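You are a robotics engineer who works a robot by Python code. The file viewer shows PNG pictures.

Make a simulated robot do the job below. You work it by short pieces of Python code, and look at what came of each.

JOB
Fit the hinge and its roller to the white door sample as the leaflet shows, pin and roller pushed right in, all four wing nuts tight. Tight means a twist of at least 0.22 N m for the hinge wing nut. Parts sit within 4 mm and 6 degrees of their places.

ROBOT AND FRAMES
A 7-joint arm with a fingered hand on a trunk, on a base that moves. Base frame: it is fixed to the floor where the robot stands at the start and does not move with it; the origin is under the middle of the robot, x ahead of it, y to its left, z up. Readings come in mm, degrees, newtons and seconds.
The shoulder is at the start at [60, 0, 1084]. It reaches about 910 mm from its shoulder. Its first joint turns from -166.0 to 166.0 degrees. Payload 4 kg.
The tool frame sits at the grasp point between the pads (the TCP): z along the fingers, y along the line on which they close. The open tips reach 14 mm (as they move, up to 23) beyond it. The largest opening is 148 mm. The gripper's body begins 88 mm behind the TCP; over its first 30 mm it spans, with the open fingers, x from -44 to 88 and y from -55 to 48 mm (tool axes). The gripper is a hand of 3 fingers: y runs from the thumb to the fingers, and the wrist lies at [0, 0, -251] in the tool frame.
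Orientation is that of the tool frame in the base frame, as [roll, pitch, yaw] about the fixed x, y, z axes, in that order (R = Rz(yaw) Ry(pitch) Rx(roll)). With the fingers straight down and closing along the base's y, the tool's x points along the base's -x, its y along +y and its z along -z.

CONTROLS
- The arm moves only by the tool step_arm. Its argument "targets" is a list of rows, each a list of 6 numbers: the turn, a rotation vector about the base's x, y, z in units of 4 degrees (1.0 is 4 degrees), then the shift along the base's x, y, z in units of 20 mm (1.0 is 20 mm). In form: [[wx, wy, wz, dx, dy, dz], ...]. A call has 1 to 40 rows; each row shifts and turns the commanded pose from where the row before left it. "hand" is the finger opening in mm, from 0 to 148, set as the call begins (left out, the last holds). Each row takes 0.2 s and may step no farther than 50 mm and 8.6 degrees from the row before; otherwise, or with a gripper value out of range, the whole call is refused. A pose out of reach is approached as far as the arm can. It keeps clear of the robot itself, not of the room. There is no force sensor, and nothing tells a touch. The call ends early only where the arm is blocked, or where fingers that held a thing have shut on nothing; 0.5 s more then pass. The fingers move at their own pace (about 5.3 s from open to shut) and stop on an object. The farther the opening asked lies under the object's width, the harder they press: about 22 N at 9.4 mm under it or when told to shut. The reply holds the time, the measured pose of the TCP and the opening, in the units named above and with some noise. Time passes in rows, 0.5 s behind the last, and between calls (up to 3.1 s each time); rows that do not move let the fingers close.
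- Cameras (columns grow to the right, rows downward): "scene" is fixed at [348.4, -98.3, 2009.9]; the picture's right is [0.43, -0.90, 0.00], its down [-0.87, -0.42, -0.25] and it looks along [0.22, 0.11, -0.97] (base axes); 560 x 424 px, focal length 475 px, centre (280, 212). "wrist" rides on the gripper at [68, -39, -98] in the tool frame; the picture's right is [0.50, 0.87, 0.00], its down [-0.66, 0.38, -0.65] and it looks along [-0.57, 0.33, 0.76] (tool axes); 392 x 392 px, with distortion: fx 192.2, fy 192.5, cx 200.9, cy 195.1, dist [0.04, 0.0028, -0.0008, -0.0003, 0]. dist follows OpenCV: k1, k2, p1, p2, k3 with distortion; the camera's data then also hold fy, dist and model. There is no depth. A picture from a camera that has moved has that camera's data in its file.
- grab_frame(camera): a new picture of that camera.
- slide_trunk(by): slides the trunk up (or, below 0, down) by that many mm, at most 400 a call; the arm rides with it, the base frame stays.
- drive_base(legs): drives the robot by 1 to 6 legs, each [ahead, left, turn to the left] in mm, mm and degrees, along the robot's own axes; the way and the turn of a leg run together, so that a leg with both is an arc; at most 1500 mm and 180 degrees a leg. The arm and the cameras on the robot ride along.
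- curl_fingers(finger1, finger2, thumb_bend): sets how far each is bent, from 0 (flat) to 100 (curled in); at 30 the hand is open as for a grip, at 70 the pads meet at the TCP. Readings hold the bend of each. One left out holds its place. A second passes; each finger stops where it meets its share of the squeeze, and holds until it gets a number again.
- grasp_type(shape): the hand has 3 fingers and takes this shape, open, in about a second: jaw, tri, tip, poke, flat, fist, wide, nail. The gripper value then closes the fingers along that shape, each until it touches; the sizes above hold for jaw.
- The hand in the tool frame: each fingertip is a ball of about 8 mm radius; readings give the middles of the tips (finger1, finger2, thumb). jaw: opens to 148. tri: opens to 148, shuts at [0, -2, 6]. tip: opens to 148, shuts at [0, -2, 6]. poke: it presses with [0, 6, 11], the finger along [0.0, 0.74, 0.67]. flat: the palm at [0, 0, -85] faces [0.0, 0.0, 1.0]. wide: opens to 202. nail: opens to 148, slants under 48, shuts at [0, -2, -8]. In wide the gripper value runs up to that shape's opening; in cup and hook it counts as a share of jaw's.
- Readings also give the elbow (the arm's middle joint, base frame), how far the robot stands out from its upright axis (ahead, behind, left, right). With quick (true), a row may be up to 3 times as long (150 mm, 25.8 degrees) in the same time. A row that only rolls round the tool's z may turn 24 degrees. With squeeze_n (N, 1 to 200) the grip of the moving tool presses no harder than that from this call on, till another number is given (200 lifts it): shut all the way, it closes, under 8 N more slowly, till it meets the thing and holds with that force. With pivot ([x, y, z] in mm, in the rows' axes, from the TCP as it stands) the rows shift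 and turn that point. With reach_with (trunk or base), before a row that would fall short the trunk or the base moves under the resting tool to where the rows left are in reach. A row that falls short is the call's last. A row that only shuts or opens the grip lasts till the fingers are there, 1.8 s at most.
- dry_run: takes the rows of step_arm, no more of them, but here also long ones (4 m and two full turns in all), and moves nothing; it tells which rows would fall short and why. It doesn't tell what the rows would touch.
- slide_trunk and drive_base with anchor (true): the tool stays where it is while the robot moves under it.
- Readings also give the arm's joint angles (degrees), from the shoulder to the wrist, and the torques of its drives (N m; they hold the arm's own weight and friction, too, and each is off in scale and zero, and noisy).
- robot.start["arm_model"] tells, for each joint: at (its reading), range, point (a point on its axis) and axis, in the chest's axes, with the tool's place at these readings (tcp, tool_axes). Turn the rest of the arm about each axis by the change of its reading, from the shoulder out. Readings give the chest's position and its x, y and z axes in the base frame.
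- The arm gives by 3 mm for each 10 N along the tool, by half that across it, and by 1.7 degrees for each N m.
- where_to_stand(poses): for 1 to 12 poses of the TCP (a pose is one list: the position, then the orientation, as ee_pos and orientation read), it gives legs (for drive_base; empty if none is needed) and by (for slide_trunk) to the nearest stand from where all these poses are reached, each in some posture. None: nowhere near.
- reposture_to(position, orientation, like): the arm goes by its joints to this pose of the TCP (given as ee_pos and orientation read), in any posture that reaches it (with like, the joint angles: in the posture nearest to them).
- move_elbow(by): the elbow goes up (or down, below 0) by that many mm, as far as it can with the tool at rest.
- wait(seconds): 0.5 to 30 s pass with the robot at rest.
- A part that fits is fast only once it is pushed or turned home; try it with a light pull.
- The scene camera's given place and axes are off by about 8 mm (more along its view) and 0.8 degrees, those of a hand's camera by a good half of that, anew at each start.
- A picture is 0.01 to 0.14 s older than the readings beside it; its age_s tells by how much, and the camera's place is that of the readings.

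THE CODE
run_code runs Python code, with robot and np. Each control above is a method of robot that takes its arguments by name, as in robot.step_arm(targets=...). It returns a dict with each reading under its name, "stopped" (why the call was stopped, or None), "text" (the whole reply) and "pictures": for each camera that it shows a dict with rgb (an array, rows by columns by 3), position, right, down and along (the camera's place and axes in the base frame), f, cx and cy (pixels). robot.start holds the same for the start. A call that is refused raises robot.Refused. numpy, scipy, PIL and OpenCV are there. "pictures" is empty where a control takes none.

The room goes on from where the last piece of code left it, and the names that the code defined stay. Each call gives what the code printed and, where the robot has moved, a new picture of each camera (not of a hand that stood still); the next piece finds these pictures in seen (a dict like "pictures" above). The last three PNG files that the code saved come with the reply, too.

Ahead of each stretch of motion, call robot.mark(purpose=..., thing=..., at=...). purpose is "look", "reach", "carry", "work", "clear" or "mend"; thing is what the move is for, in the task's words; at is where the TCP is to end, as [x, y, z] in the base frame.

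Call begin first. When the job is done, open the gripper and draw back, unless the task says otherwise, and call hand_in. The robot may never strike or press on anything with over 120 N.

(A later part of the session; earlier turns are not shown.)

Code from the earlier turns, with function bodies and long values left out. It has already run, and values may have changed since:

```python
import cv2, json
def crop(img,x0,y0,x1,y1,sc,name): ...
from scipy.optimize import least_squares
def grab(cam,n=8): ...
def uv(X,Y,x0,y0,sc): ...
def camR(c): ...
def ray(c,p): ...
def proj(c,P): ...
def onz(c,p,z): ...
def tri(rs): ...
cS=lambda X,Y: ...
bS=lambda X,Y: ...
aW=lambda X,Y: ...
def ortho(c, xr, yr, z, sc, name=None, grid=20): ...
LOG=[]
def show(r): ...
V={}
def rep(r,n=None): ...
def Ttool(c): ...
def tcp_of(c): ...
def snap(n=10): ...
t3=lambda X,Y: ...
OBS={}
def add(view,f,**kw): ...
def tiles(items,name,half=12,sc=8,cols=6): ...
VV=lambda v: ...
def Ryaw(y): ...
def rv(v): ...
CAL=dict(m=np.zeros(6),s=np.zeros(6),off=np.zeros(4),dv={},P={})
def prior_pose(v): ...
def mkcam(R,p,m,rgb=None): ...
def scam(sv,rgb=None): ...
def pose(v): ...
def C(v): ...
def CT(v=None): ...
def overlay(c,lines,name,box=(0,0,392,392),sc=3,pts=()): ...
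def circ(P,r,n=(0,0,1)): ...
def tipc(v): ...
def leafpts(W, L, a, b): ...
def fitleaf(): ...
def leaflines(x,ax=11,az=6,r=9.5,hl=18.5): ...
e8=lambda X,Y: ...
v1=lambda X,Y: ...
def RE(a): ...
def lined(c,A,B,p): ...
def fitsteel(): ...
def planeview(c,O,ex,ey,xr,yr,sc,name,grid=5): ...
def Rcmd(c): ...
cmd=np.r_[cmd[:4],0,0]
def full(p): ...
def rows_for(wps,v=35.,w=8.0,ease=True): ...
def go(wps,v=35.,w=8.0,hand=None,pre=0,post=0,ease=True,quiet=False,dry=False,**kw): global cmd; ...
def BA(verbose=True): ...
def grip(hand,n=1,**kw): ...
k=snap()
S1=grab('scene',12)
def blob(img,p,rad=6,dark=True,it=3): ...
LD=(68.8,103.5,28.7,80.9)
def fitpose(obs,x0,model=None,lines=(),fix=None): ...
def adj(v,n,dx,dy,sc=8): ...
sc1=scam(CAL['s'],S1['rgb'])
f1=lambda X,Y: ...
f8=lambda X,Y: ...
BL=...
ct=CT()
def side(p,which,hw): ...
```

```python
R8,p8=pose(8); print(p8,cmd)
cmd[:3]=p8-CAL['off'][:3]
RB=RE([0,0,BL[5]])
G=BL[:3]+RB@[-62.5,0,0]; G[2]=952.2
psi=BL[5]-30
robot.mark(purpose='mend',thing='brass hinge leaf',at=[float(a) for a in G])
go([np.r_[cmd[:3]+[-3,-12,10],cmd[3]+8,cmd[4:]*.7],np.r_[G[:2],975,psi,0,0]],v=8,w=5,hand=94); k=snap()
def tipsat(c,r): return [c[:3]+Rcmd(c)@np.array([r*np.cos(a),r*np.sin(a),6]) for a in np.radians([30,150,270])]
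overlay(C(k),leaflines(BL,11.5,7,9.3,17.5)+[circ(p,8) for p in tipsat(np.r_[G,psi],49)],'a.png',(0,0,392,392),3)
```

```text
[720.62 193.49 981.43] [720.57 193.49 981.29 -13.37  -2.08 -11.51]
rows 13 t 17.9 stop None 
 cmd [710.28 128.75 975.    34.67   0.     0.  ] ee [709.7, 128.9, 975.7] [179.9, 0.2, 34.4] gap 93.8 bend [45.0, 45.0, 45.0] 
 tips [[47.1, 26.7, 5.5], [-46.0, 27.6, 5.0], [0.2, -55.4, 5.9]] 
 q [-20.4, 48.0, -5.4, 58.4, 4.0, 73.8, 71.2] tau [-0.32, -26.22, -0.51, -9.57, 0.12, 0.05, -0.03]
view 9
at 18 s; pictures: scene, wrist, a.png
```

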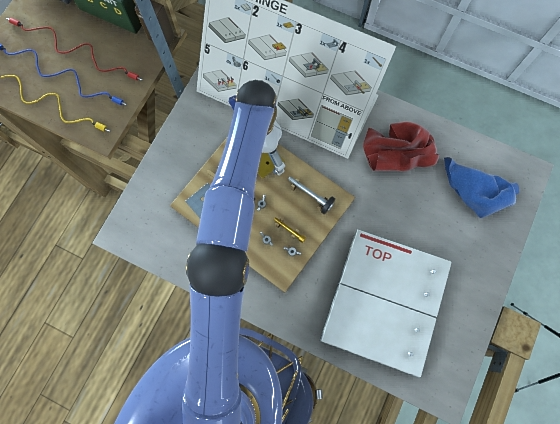

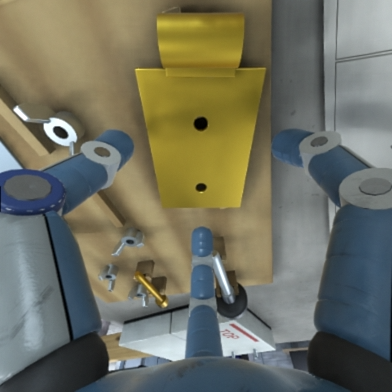

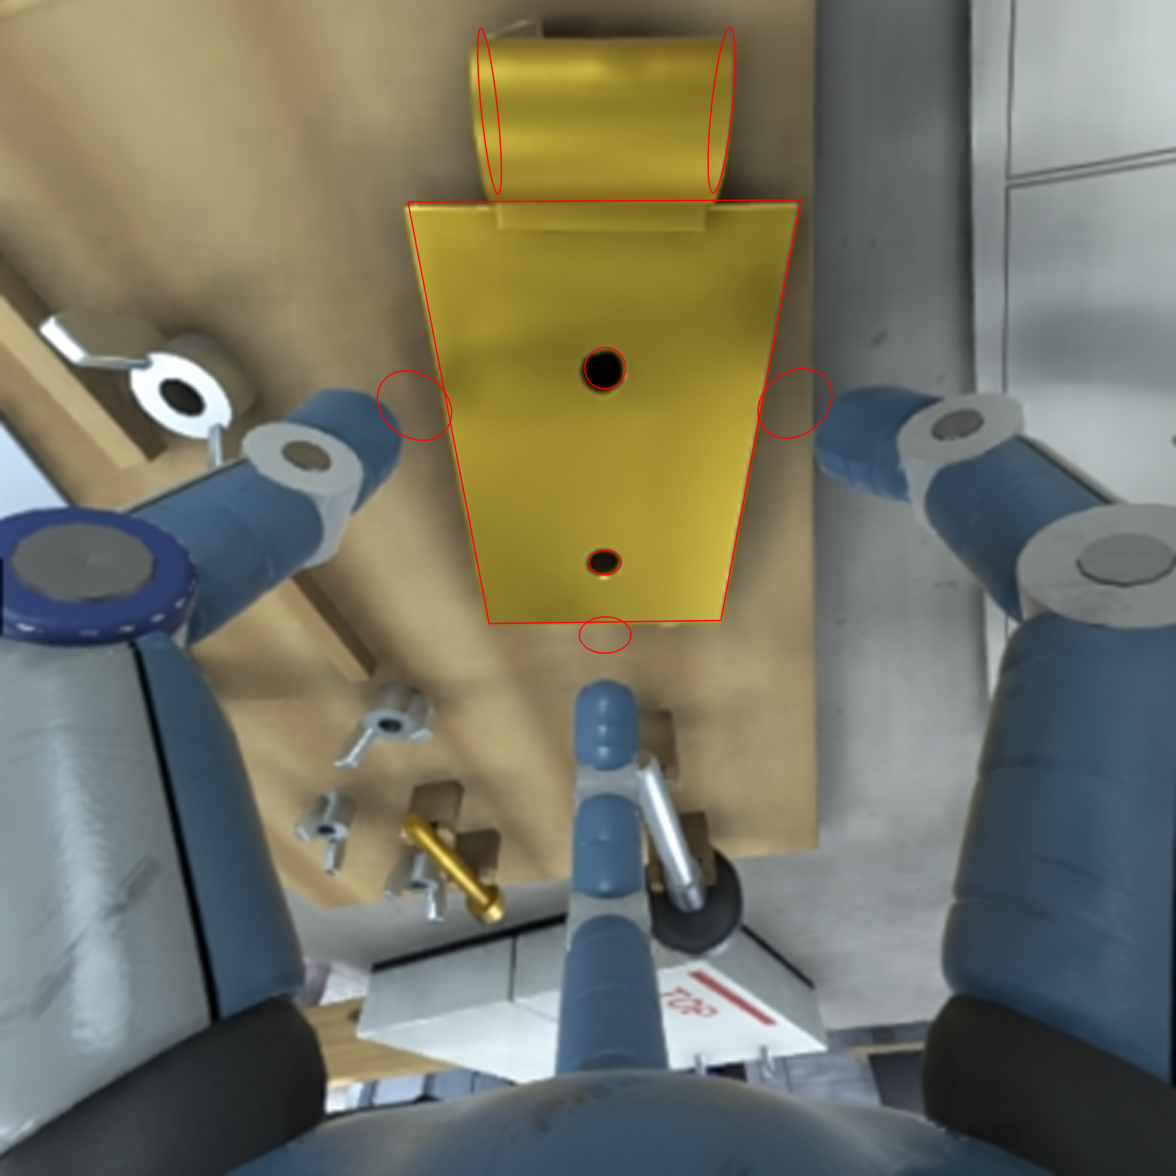

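```python
go(np.r_[G+[-0.2,-0.2,-0.3],psi],v=12)
grip(70); k=snap(); V[k]['touch']=True
overlay(C(k),leaflines(BL,11.5,7,9.3,17.5),'a.png',(60,0,340,260),4)
```

```text
rows 3 t 19.0 stop None 
 cmd [710.08 128.55 951.9   34.67   0.     0.  ] ee [710.5, 129.4, 951.5] [179.9, 0.0, 34.4] gap 93.7 bend [45.0, 45.0, 45.0] 
 tips [[47.1, 26.7, 5.5], [-46.0, 27.6, 5.0], [0.2, -55.4, 5.9]] 
 q [-20.5, 48.9, -5.3, 61.0, 4.1, 70.2, 71.1] tau [-0.81, -25.4, -0.37, -7.67, 0.12, -0.08, 0.0]
rows 1 t 20.3 stop None 
 cmd [710.08 128.55 951.9   34.67   0.     0.  ] ee [709.2, 129.4, 951.3] [179.8, 0.2, 34.4] gap 46.2 bend [64.0, 66.0, 57.0] 
 tips [[18.6, 12.0, 1.8], [-17.1, 9.0, 1.4], [0.5, -24.5, 2.5]] 
 q [-20.6, 49.0, -5.3, 61.0, 4.1, 70.2, 71.1] tau [0.21, -28.15, -0.47, -9.14, 0.1, -0.06, -0.05]
view 10
at 20 s; pictures: scene, wrist, a.png
```

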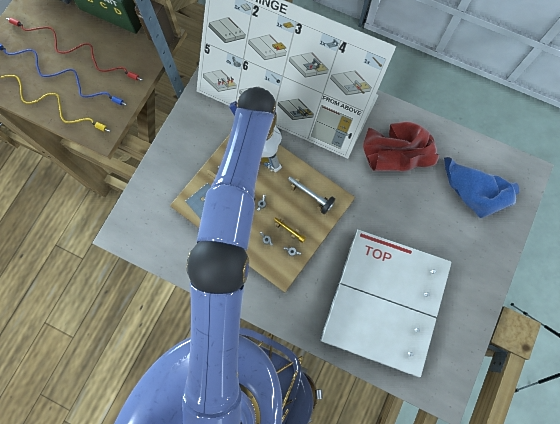

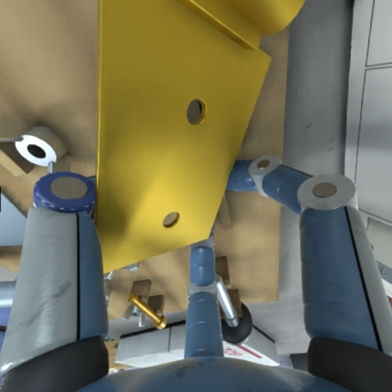

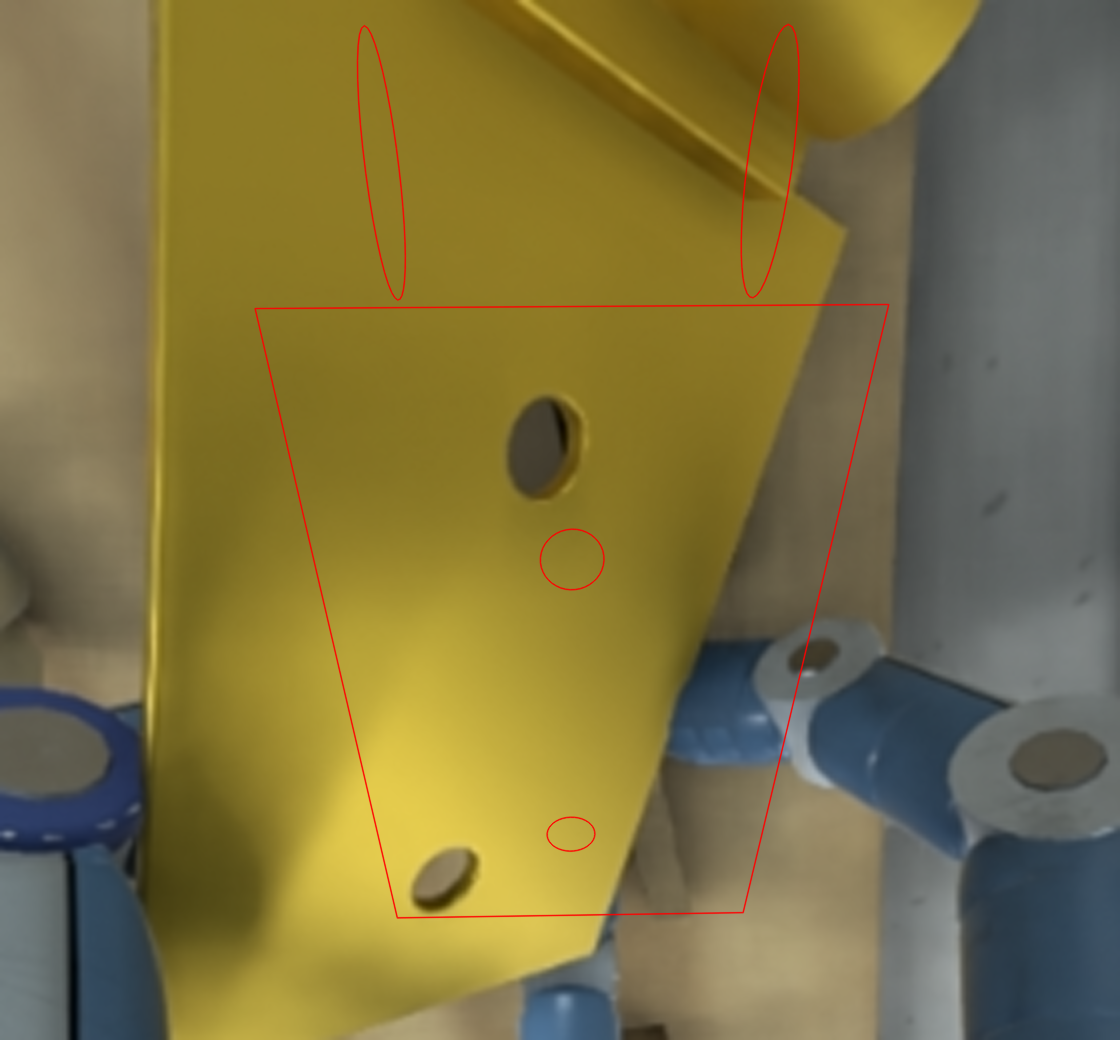

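```python
print(LOG[-1]['text'])
k=snap(); V[k]['touch']=True
crop(V[k]['rgb'],0,0,392,392,3,'a.png')
print(np.abs(V[k]['rgb']-V[k-1]['rgb']).mean())
S2=grab('scene',10); crop(S2['rgb'],205,102,315,202,9,'b.png')
```

```text
time: 20.3
ee_pos: [709.2, 129.4, 951.3]
orientation: [179.8, 0.2, 34.4]
finger_gap: 46.2
shape: jaw
bend: [64.0, 66.0, 57.0]
fingertips: [[18.6, 12.0, 1.8], [-17.1, 9.0, 1.4], [0.5, -24.5, 2.5]]
joint angles: [-20.6, 49.0, -5.3, 61.0, 4.1, 70.2, 71.1]
joint torques: [0.21, -28.15, -0.47, -9.14, 0.1, -0.06, -0.05]
elbow: [403.4, 44.7, 1276.1]
joints allow a turn about the tool's z of: [110.0, -270.0]
trunk travel left (down, up): [-519.0, 71.0]
robot x, y, heading: [85.9, -48.5, -0.2]
stands out: [693.0, 340.0, 312.0, 309.0]
chest position: [84.2, -51.6, 1084.1]
chest axes: [[1.0, -0.0018, -0.0001], [0.0018, 1.0, -0.0002], [0.0001, 0.0002, 1.0]]
view 11
1.5664315215882272
at 20 s; pictures: a.png, b.png
```

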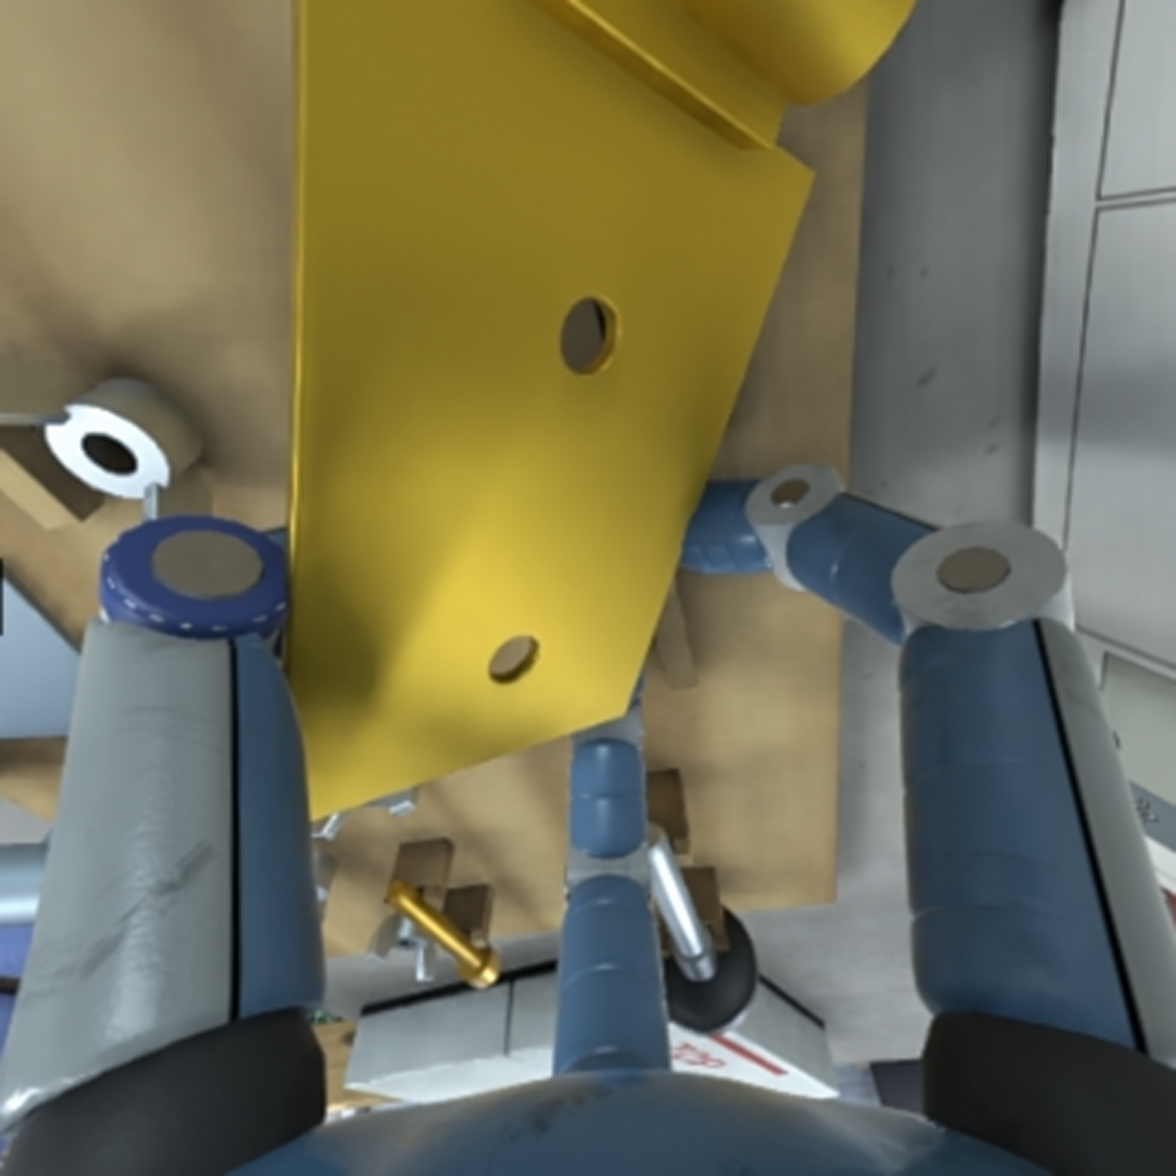

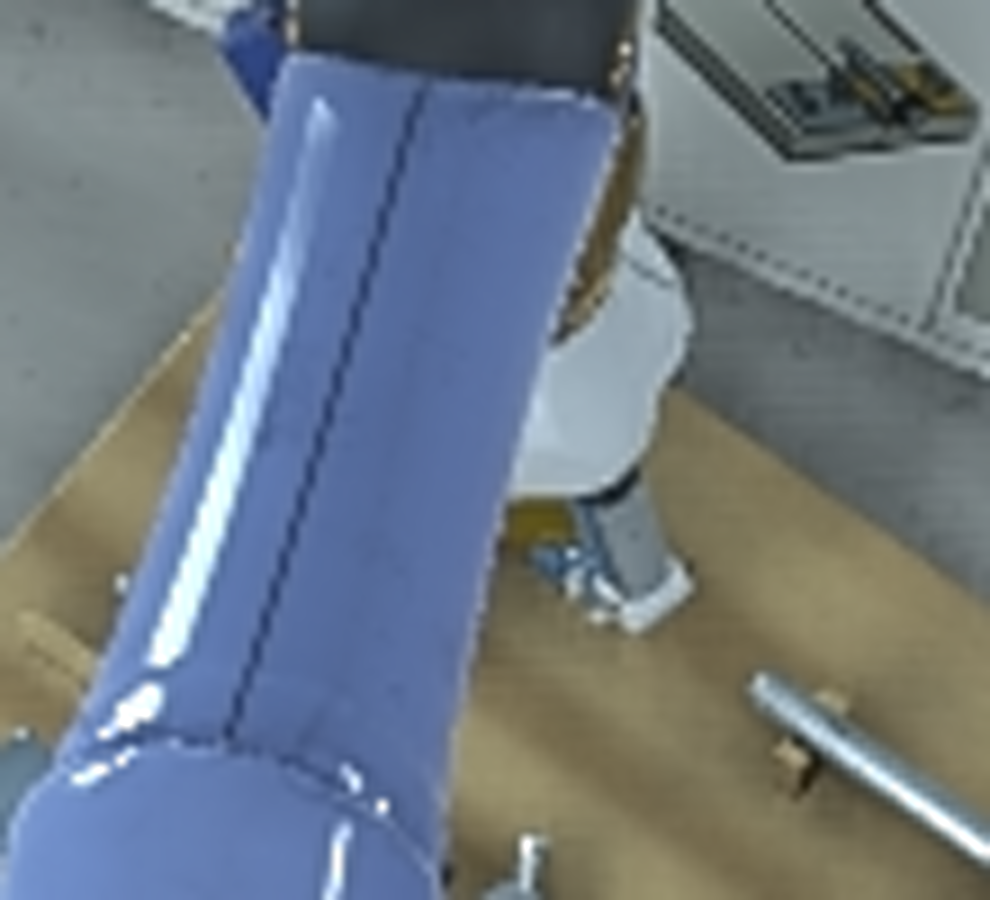

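```python
ct=CT(11)
X=fitpose([(ct,'bc1',t3(816,172)),(ct,'bc2',t3(627,713)),(ct,'bh1',t3(590,335)),(ct,'bh2',t3(513,660))],[40,-30,-30,150,0,-30],lines=[(ct,'bc3','bc4',t3(298,5)),(ct,'bc3','bc4',t3(291,640)),(ct,'bc2','bc3',t3(320,818))])
R=RE(X[3:6])
for n,p in leafpts(*LD).items(): print(n,X[:3]+R@p)
print(R, 'com',X[:3]+R@[-37.6,0,0])
overlay(ct,leaflines(X,11.5,7,9.3,17.5),'a.png')
for n,e,js in [('f1',[.866,.5,0],[(22,1.8),(40,-15),(52,-47)]),('f2',[-.866,.5,0],[(19.3,1.4),(38,-15),(51,-47)]),('th',[0,-1,0],[(24.5,2.5),(35,-20),(53,-49),(45,-90)])]:
    print(n,[R.T@(np.array(e)*r+[0,0,z]-X[:3]) for r,z in js])
```

```text
pose [ 71.91 -36.45  -9.26 214.38 -14.47 -14.82] +- [0.1  0.08 0.23 0.23 0.18 0.1 ] 
 res [-0.05 -0.79 -0.51  0.68 -0.48  0.51  0.45  0.   -0.56  0.03 -0.29]
bc1 [74.48 -7.77  9.55]
bc4 [ 69.34 -65.14 -28.07]
bc2 [-22.4   17.87 -16.31]
bc3 [-27.55 -39.5  -53.93]
bh1 [ 45.04 -29.34 -16.43]
bh2 [ -3.82 -16.41 -29.47]
[[ 0.94 -0.07  0.34]
 [-0.25 -0.83  0.49]
 [ 0.25 -0.55 -0.8 ]] com [ 36.71 -27.14 -18.65]
f1 [array([-58.47, -41.67,  -3.61]), array([-50.3 , -41.15,  19.62]), array([-50.06, -29.44,  51.72])]
f2 [array([-91.71, -37.65, -16.25]), array([-113.29,  -35.27,   -4.1 ]), array([-133.43,  -22.35,   20.81])]
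th [array([-67.33, -11.02, -28.22]), array([-70.35,  10.03, -15.42]), array([-73.14,  40.9 ,  -1.12]), array([-85.36,  56.65,  35.58])]
at 20 s; pictures: a.png
```

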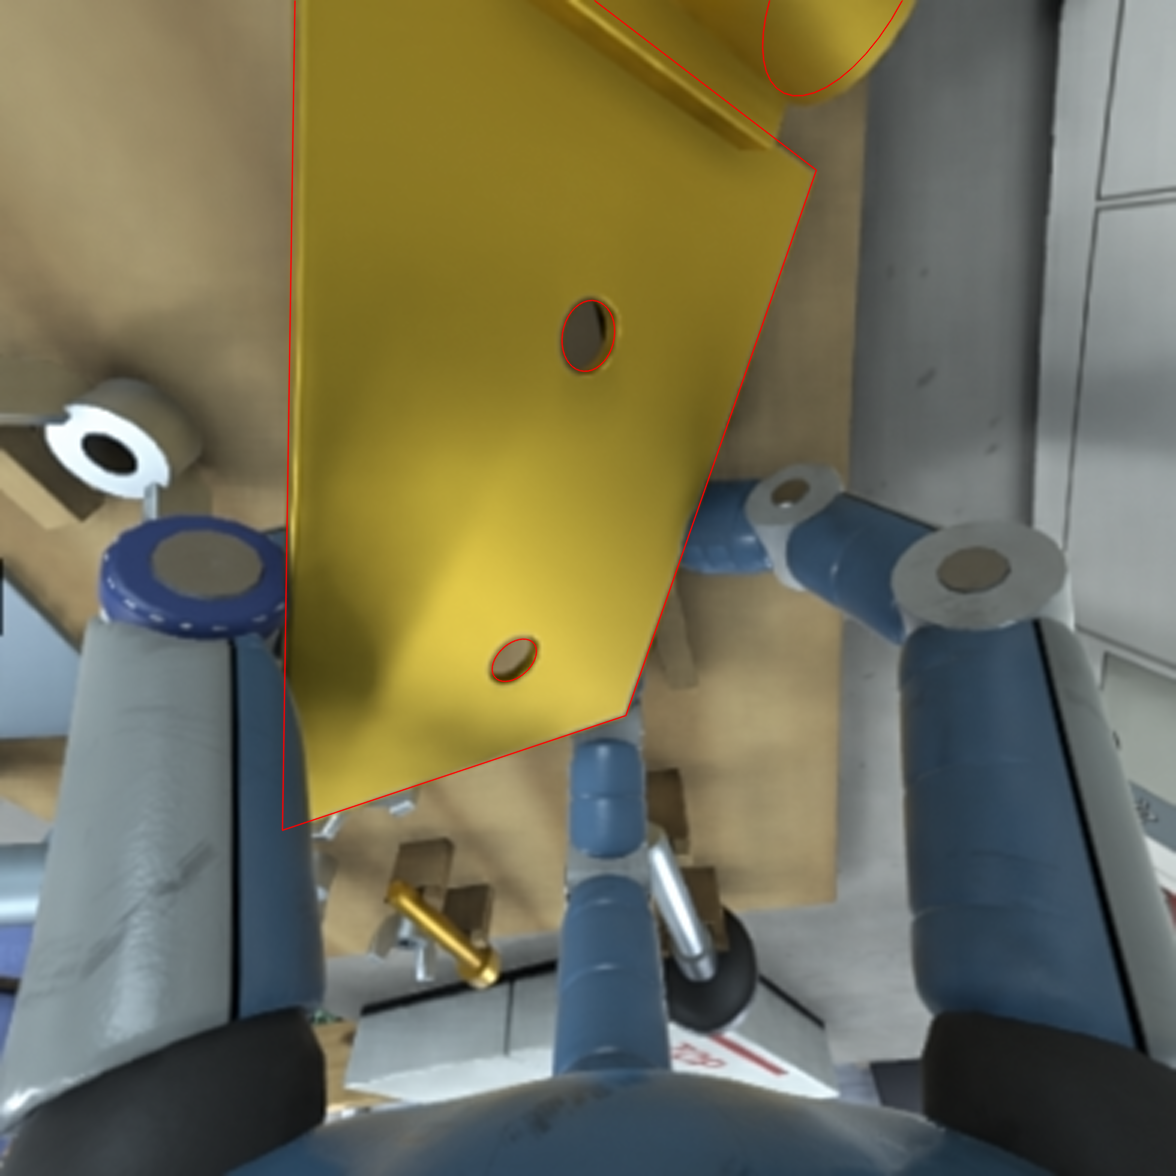

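```python
robot.mark(purpose='mend',thing='brass hinge leaf',at=[float(a) for a in cmd[:3]])
grip(80,squeeze_n=6); k=snap(); V[k]['touch']=True
crop(V[k]['rgb'],0,0,392,392,3,'a.png')
```

```text
rows 1 t 21.6 stop None 
 cmd [710.08 128.55 951.9   34.67   0.     0.  ] ee [710.2, 129.9, 951.8] [179.8, 0.2, 34.5] gap 77.7 bend [50.0, 51.0, 48.0] 
 tips [[38.8, 22.8, 5.6], [-37.1, 22.3, 6.5], [0.5, -49.2, 6.0]] 
 q [-20.6, 49.0, -5.4, 60.8, 4.1, 70.4, 71.1] tau [-0.08, -26.16, -0.05, -8.12, 0.35, -0.1, -0.02]
view 12
at 22 s; pictures: scene, wrist, a.png
```

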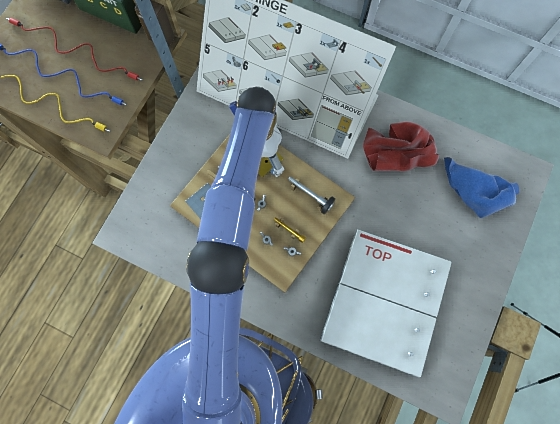

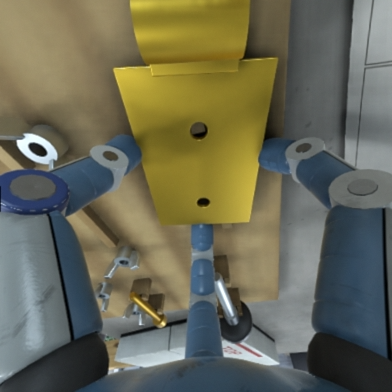

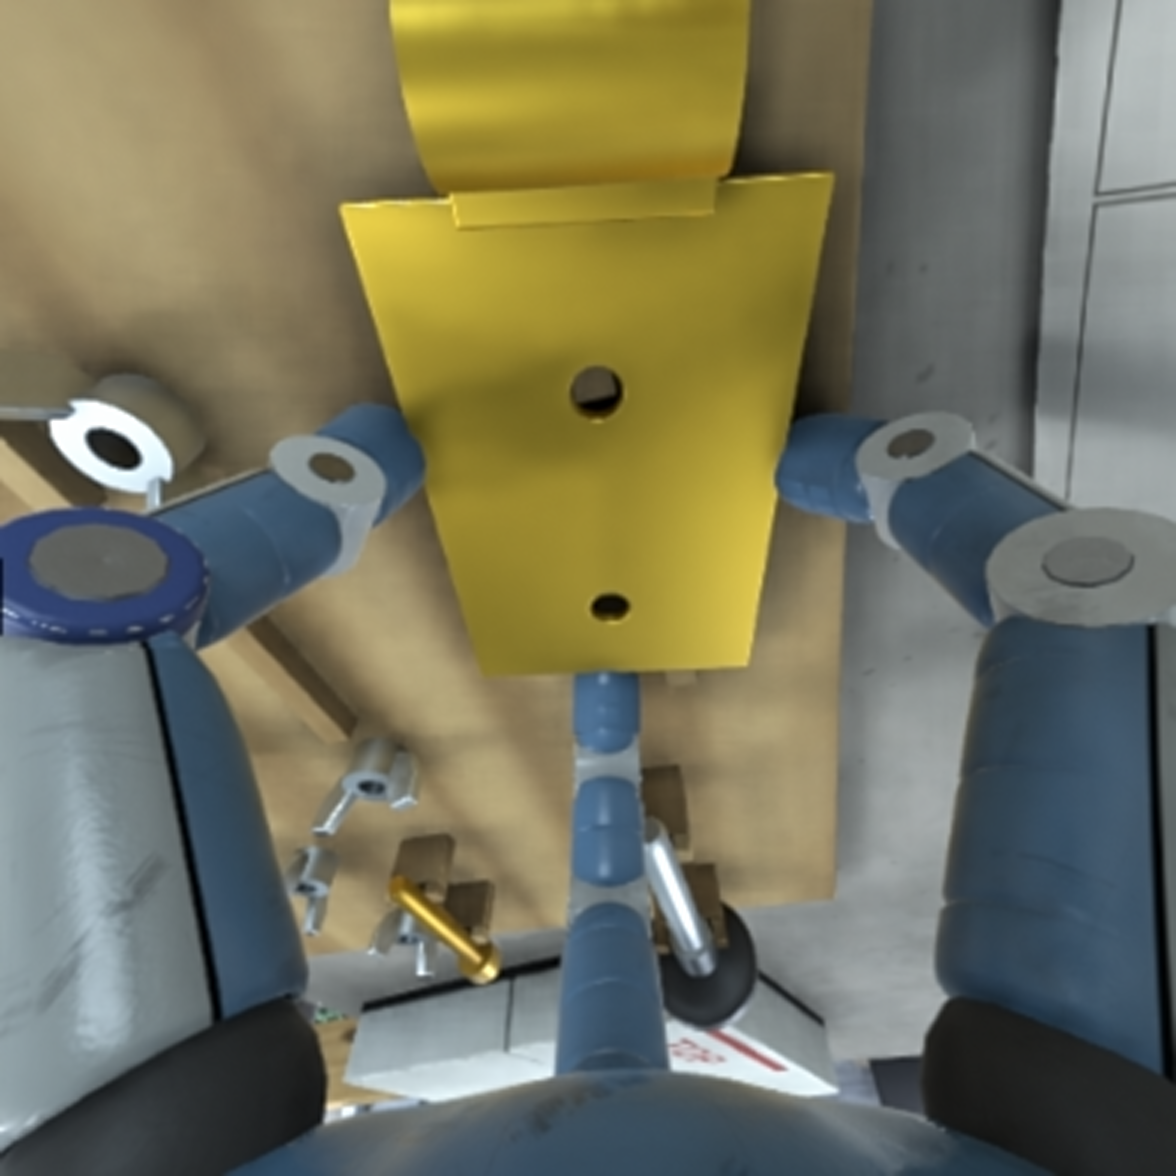

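```python
ct=CT(12)
X=fitpose([(ct,'bc1',t3(834,172)),(ct,'bc4',t3(340,205)),(ct,'bc2',t3(749,665)),(ct,'bc3',t3(482,676)),(ct,'bh1',t3(596.5,392)),(ct,'bh2',t3(610,608))],[40,-20,3,180,0,-30])
R=RE(X[3:6])
for n,p in leafpts(*LD).items(): print(n,X[:3]+R@p)
for t in V[12]['r']['fingertips']: print(R.T@(np.array(t)-X[:3]))
overlay(ct,leaflines(X,11.2,7,9.3,17.5)+tipc(12),'a.png',(90,40,300,260),5)
```

```text
pose [ 56.18 -36.53   2.34 179.87   0.79 -33.27] +- [0.08 0.1  0.24 0.36 0.17 0.09] 
 res [-0.05 -0.18  0.01 -0.14 -0.66  0.13  0.55  0.03  0.04  0.25  0.12  0.07]
bc1 [75.05 -7.77  2.26]
bc4 [ 37.31 -65.29   2.42]
bc2 [-11.48  49.01   3.69]
bc3 [-49.22  -8.52   3.85]
bh1 [ 32.18 -20.79   2.74]
bh2 [-11.46   7.85   3.46]
[-47.12 -40.07  -2.7 ]
[-110.31    1.99   -2.63]
[-39.65  41.14  -3.02]
at 22 s; pictures: a.png
```

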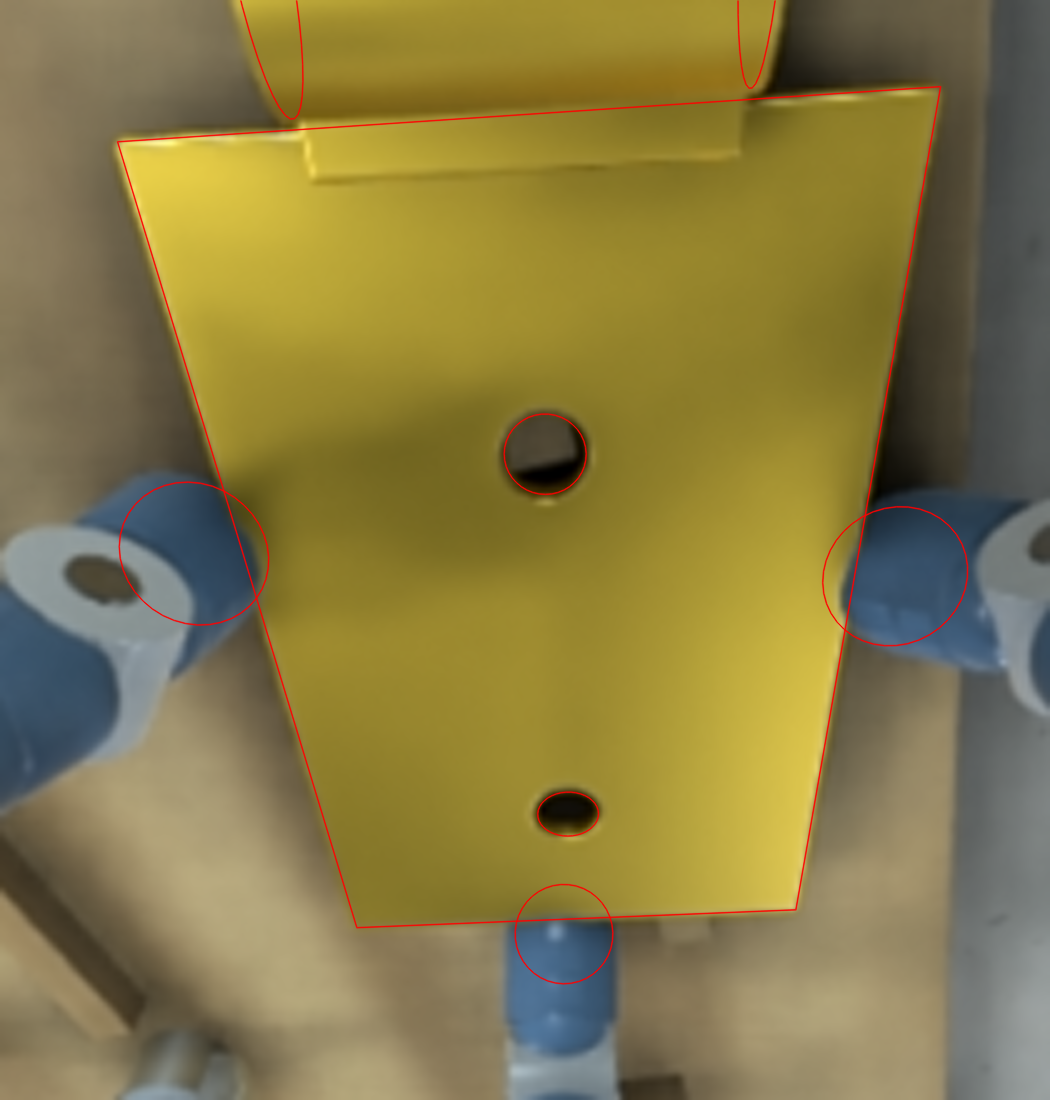

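```python
for v in (9,11,12):
    for n,rad in [('n4',12),('n3',5)]:
        OBS[(v,n)]=blob(V[v]['rgb'],proj(C(v),CAL['P'][n])[0],rad)
    for n in ['bd2','dBL','dTL','rbL','rbR','sL']: OBS[(v,n)]=proj(C(v),CAL['P'][n])[0]
tiles([('%s %s'%k,VV(k[0])['rgb'],p,[proj(C(k[0]),CAL['P'][k[1]])[0]] if k[1][0]=='n' else []) for k,p in OBS.items() if k[0] in(9,11,12)],'b.png',cols=8,half=10)
for v in (9,11,12): print(pose(v)[1])
```

```text
[710.45 128.87 975.07]
[710.08 129.23 951.  ]
[710.8  129.08 952.18]
at 22 s; pictures: b.png
```

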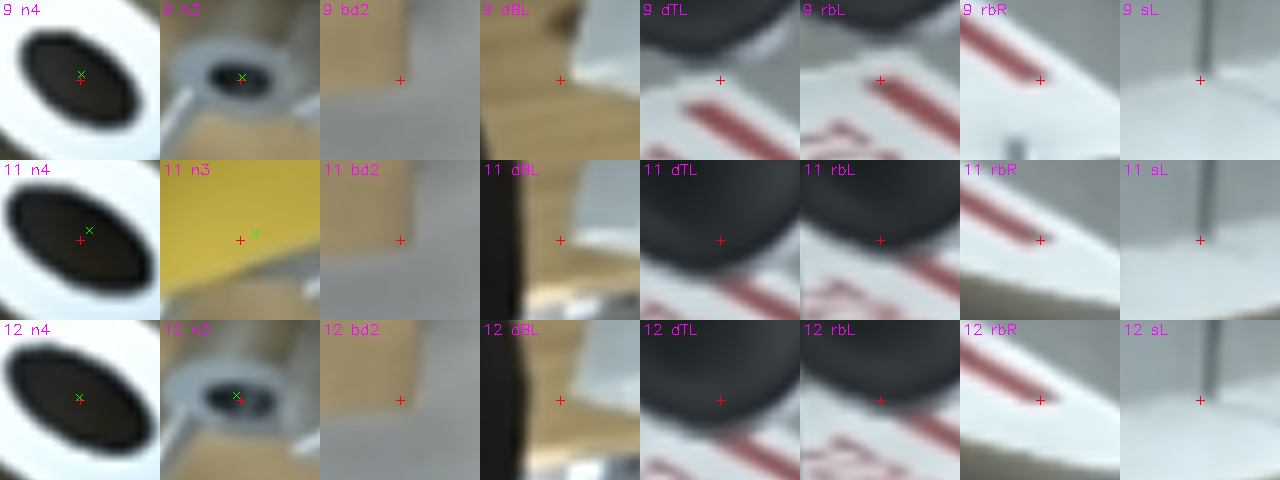

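```python
Rt,pt=pose(12); pt=cmd[:3]+CAL['off'][:3]
Gn=pt+Rt@(X[:3]+R@[-62.8,0,0]); print(Gn)
go([Gn[0],Gn[1],955.4,cmd[3]+3.2],hand=88,pre=2)
def curl(f1=None,f2=None,th=None):
    kw={k:float(v) for k,v in dict(finger1=f1,finger2=f2,thumb_bend=th).items() if v is not None}
    r=robot.curl_fingers(**kw); r['cmd']=cmd.copy(); LOG.append(r); rep(r); return r
k=snap(); crop(V[k]['rgb'],60,0,340,260,3,'b.png')
```

```text
[712.07 132.29 948.45]
rows 3 t 23.6 stop None 
 cmd [712.07 132.29 955.4   37.87   0.     0.  ] ee [711.9, 132.7, 955.3] [179.8, 0.1, 37.4] gap 87.8 bend [46.0, 46.0, 46.0] 
 tips [[45.6, 26.0, 6.2], [-44.8, 26.3, 5.7], [0.6, -52.4, 5.5]] 
 q [-20.5, 49.4, -4.7, 59.7, 3.6, 71.2, 68.7] tau [-0.31, -26.73, -0.26, -9.55, 0.11, 0.06, -0.01]
view 13
at 24 s; pictures: scene, wrist, b.png
```

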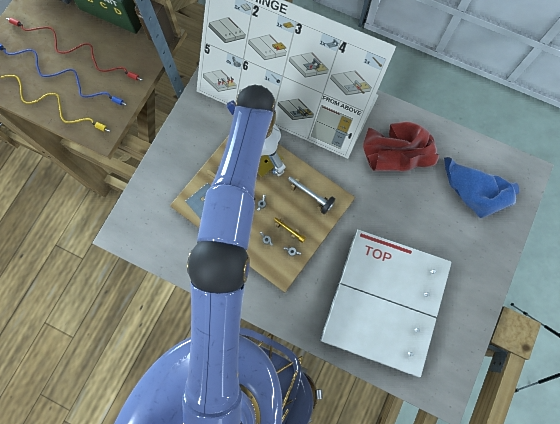

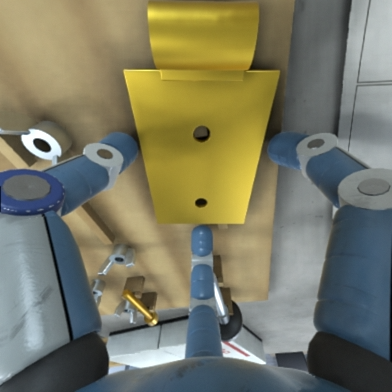

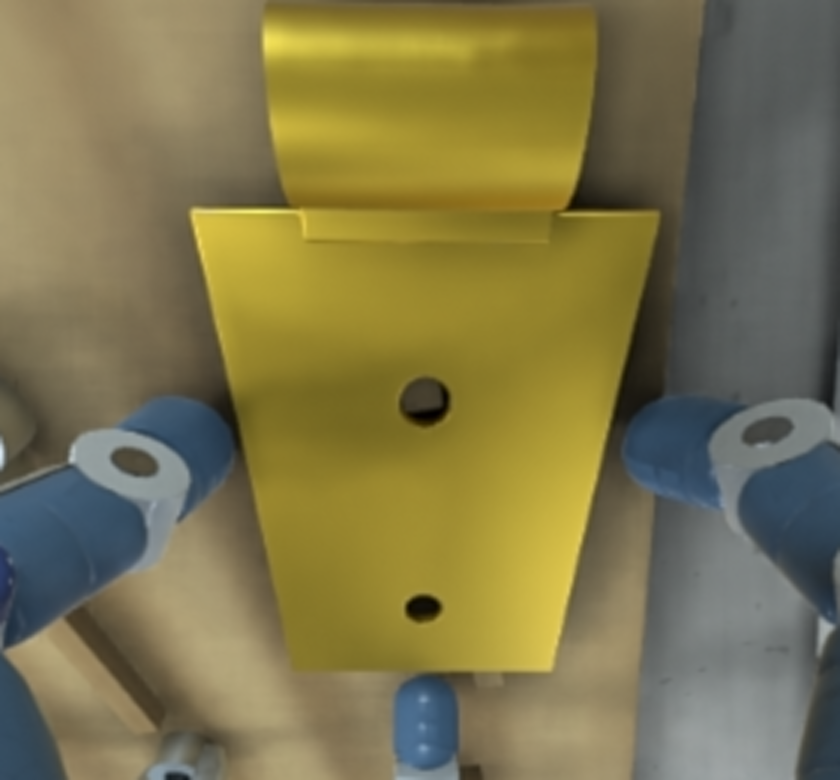

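```python
grip(84,squeeze_n=10)
curl(54,51,54); k=snap(); V[k]['touch']=True
crop(V[k]['rgb'],60,0,340,260,4,'b.png')
```

```text
rows 1 t 24.3 stop None 
 cmd [712.07 132.29 955.4   37.87   0.     0.  ] ee [712.0, 133.2, 954.9] [179.9, 0.1, 38.0] gap 83.5 bend [47.0, 48.0, 47.0] 
 tips [[42.6, 25.4, 6.3], [-43.3, 25.0, 4.9], [0.1, -50.1, 6.5]] 
 q [-20.5, 49.4, -4.6, 59.6, 3.5, 71.2, 68.2] tau [0.17, -27.0, -0.16, -9.45, 0.09, 0.01, -0.04]
rows None t 25.3 stop None 
 cmd [712.07 132.29 955.4   37.87   0.     0.  ] ee [711.9, 132.8, 955.5] [179.9, 0.2, 38.0] gap 66.4 bend [48.0, 49.0, 50.0] 
 tips [[41.0, 24.1, 6.3], [-40.5, 23.9, 6.3], [-0.3, -46.1, 6.4]] 
 q [-20.4, 49.4, -4.6, 59.6, 3.5, 71.3, 68.2] tau [0.77, -25.84, -0.76, -9.52, -0.16, -0.11, -0.01]
view 14
at 25 s; pictures: scene, wrist, b.png
```

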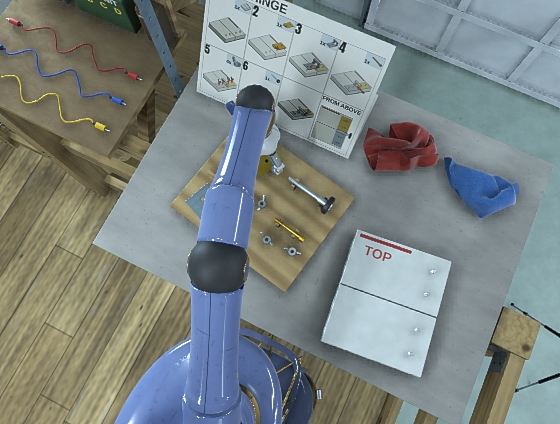

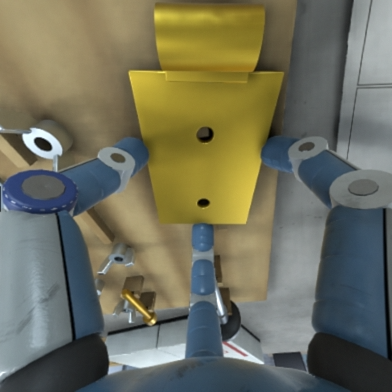

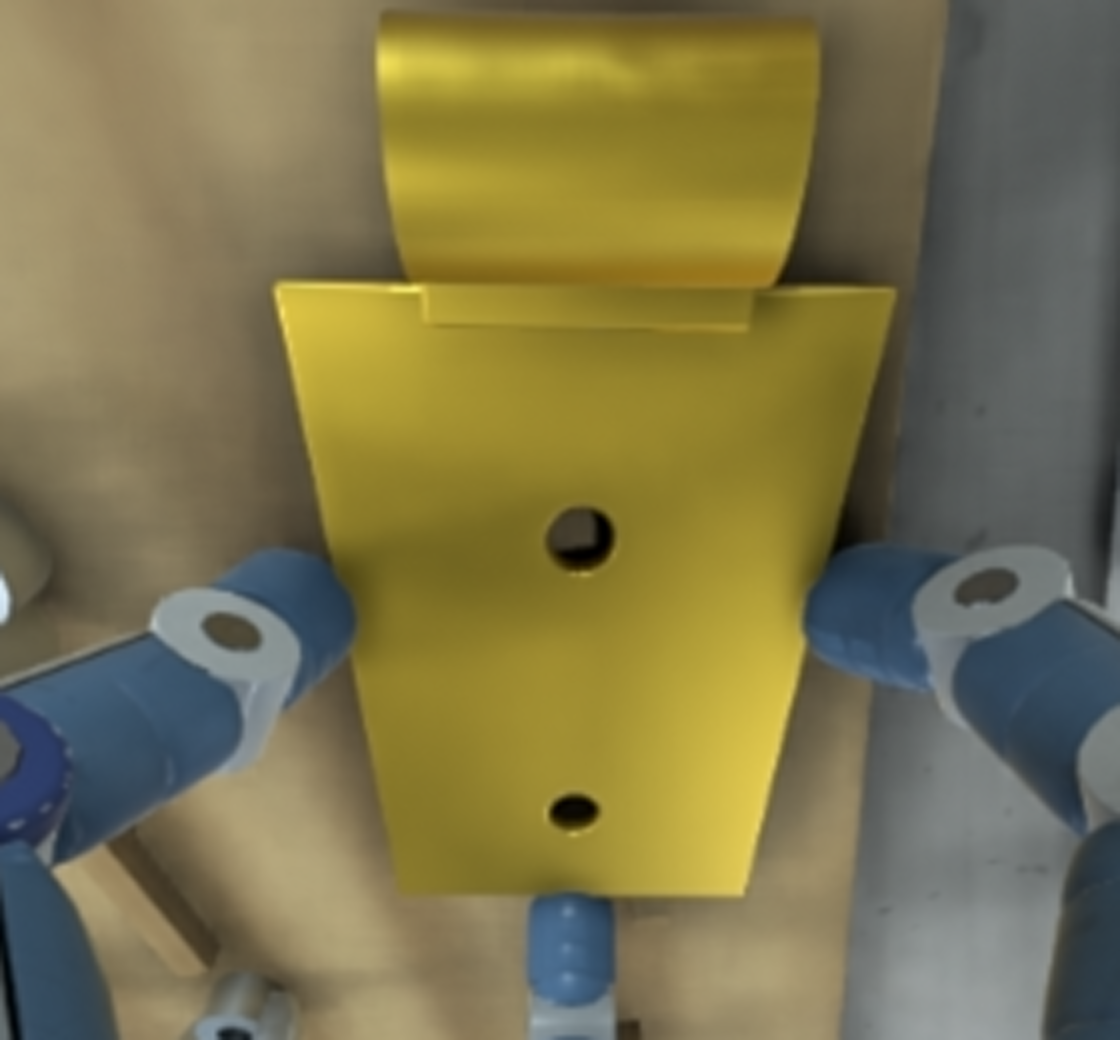

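```python
robot.mark(purpose='carry',thing='brass hinge leaf',at=[602,-333,985])
go(cmd+[0,0,10,0,0,0],v=5); k=snap(); V[k]['touch']=True
crop(V[k]['rgb'],60,0,340,260,4,'b.png')
```

```text
rows 3 t 26.5 stop None 
 cmd [712.07 132.29 965.4   37.87   0.     0.  ] ee [711.4, 131.9, 964.5] [179.9, 0.2, 37.9] gap 46.6 bend [54.0, 51.0, 55.0] 
 tips [[33.5, 19.0, 5.1], [-37.4, 22.0, 6.5], [-0.6, -34.4, 5.6]] 
 q [-20.4, 48.8, -4.7, 58.7, 3.5, 72.7, 68.2] tau [-0.24, -27.45, -0.27, -9.1, 0.11, 0.01, -0.03]
view 15
at 27 s; pictures: scene, wrist, b.png
```

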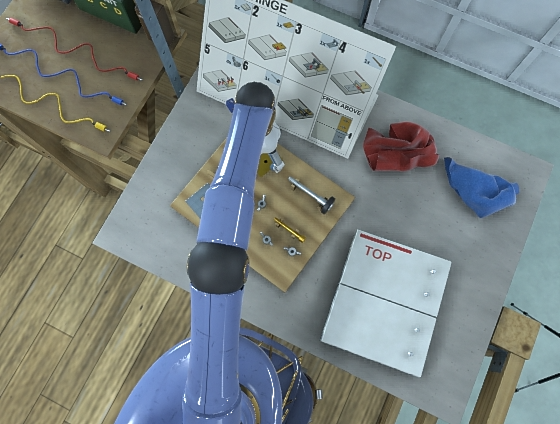

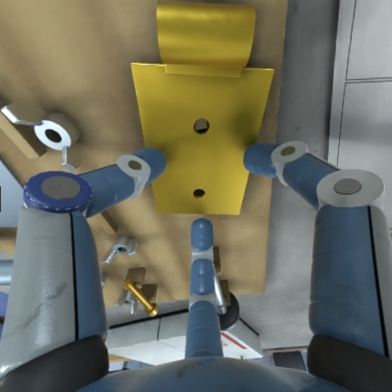

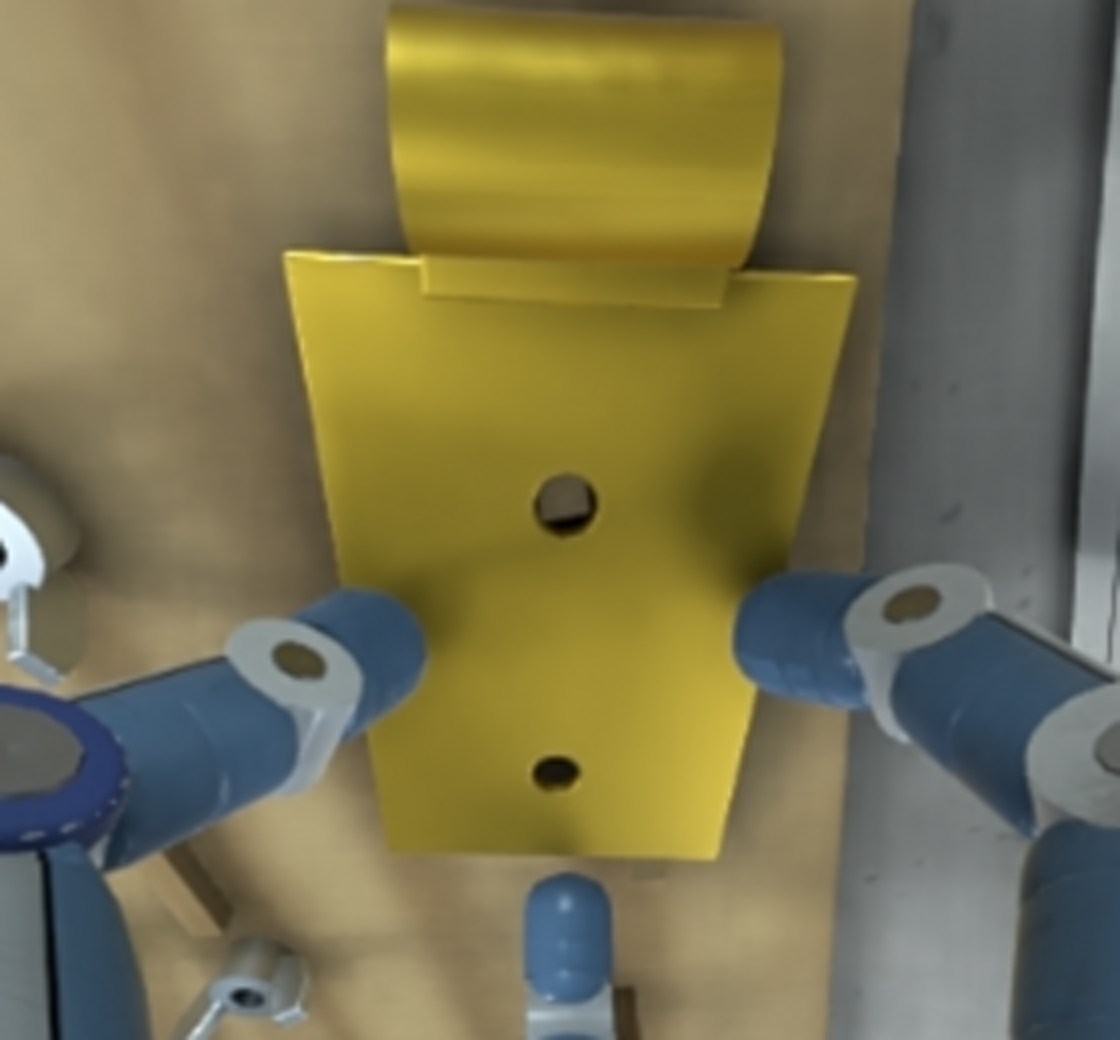

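```python
f4=lambda X,Y:uv(X,Y,60,0,4)
ct=CT(14)
X14=fitpose([(ct,'bc1',f4(896,288)),(ct,'bc4',f4(274,281)),(ct,'bc2',f4(745,897)),(ct,'bc3',f4(398,894)),(ct,'bh1',f4(581,538)),(ct,'bh2',f4(574,813))],[40,-20,3,180,0,-30])
for t in V[14]['r']['fingertips']: print(RE(X14[3:6]).T@(np.array(t)-X14[:3]))
ct=CT(15)
X=fitpose([(ct,'bc1',f4(858,275)),(ct,'bc4',f4(283,250)),(ct,'bc2',f4(718,860)),(ct,'bc3',f4(387,854)),(ct,'bh1',f4(566,505)),(ct,'bh2',f4(555,774))],[40,-20,3,180,0,-30])
R=RE(X[3:6]); Rt,pt=pose(15); pt=cmd[:3]+CAL['off'][:3]
Gn=pt+Rt@(X[:3]+R@[-62.3,0,0]); print(Gn, -30-X[5])
robot.mark(purpose='mend',thing='brass hinge leaf',at=[float(Gn[0]),float(Gn[1]),951.5])
grip(88)
go([Gn[0],Gn[1],951.5,cmd[3]-30-X[5]],v=8)
curl(55,49.5,54); k=snap(); V[k]['touch']=True
crop(V[k]['rgb'],60,0,340,260,4,'b.png')
```

```text
pose [ 55.9  -30.44   5.73 179.4    0.42 -29.63] +- [0.09 0.11 0.26 0.37 0.18 0.09] 
 res [ 0.14 -0.22  0.14 -0.03 -0.67 -0.02  0.67  0.08 -0.26  0.07 -0.12  0.29]
[-39.92 -40.04  -0.7 ]
[-110.66    0.43    0.25]
[-41.11  41.4    0.07]
pose [ 55.92 -31.79  15.71 179.88   0.44 -28.16] +- [0.09 0.11 0.31 0.41 0.21 0.1 ] 
 res [ 0.09 -0.25  0.08  0.05 -0.72  0.    0.39 -0.07 -0.14 -0.02  0.2   0.4 ]
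[711.51 134.69 949.  ] -1.8363655617859962
rows 1 t 27.4 stop None 
 cmd [712.07 132.29 965.4   37.87   0.     0.  ] ee [711.4, 131.9, 964.4] [179.9, 0.2, 37.9] gap 86.7 bend [47.0, 47.0, 46.0] 
 tips [[43.8, 26.5, 5.4], [-43.6, 25.9, 5.8], [0.2, -51.7, 5.3]] 
 q [-20.4, 48.8, -4.7, 58.7, 3.5, 72.7, 68.2] tau [-0.05, -27.08, -0.12, -9.12, 0.1, 0.0, -0.03]
rows 3 t 28.3 stop None 
 cmd [711.51 134.69 951.5   36.04   0.     0.  ] ee [710.8, 136.2, 952.0] [179.9, 0.1, 35.9] gap 87.4 bend [46.0, 46.0, 46.0] 
 tips [[44.5, 25.9, 6.1], [-45.0, 25.5, 6.6], [0.2, -51.7, 5.3]] 
 q [-20.8, 49.6, -5.1, 59.7, 3.9, 70.9, 70.3] tau [-0.63, -26.69, -0.69, -8.23, 0.17, 0.0, 0.0]
rows None t 29.2 stop None 
 cmd [711.51 134.69 951.5   36.04   0.     0.  ] ee [710.4, 136.3, 952.3] [179.9, 0.1, 36.0] gap 66.2 bend [47.0, 48.0, 52.0] 
 tips [[43.7, 27.7, 6.8], [-41.0, 24.6, 6.1], [-0.3, -42.0, 5.9]] 
 q [-20.9, 49.6, -5.1, 59.8, 3.8, 70.9, 70.2] tau [0.23, -25.0, -0.81, -9.12, -0.13, -0.15, 0.05]
view 16
at 29 s; pictures: scene, wrist, b.png
```

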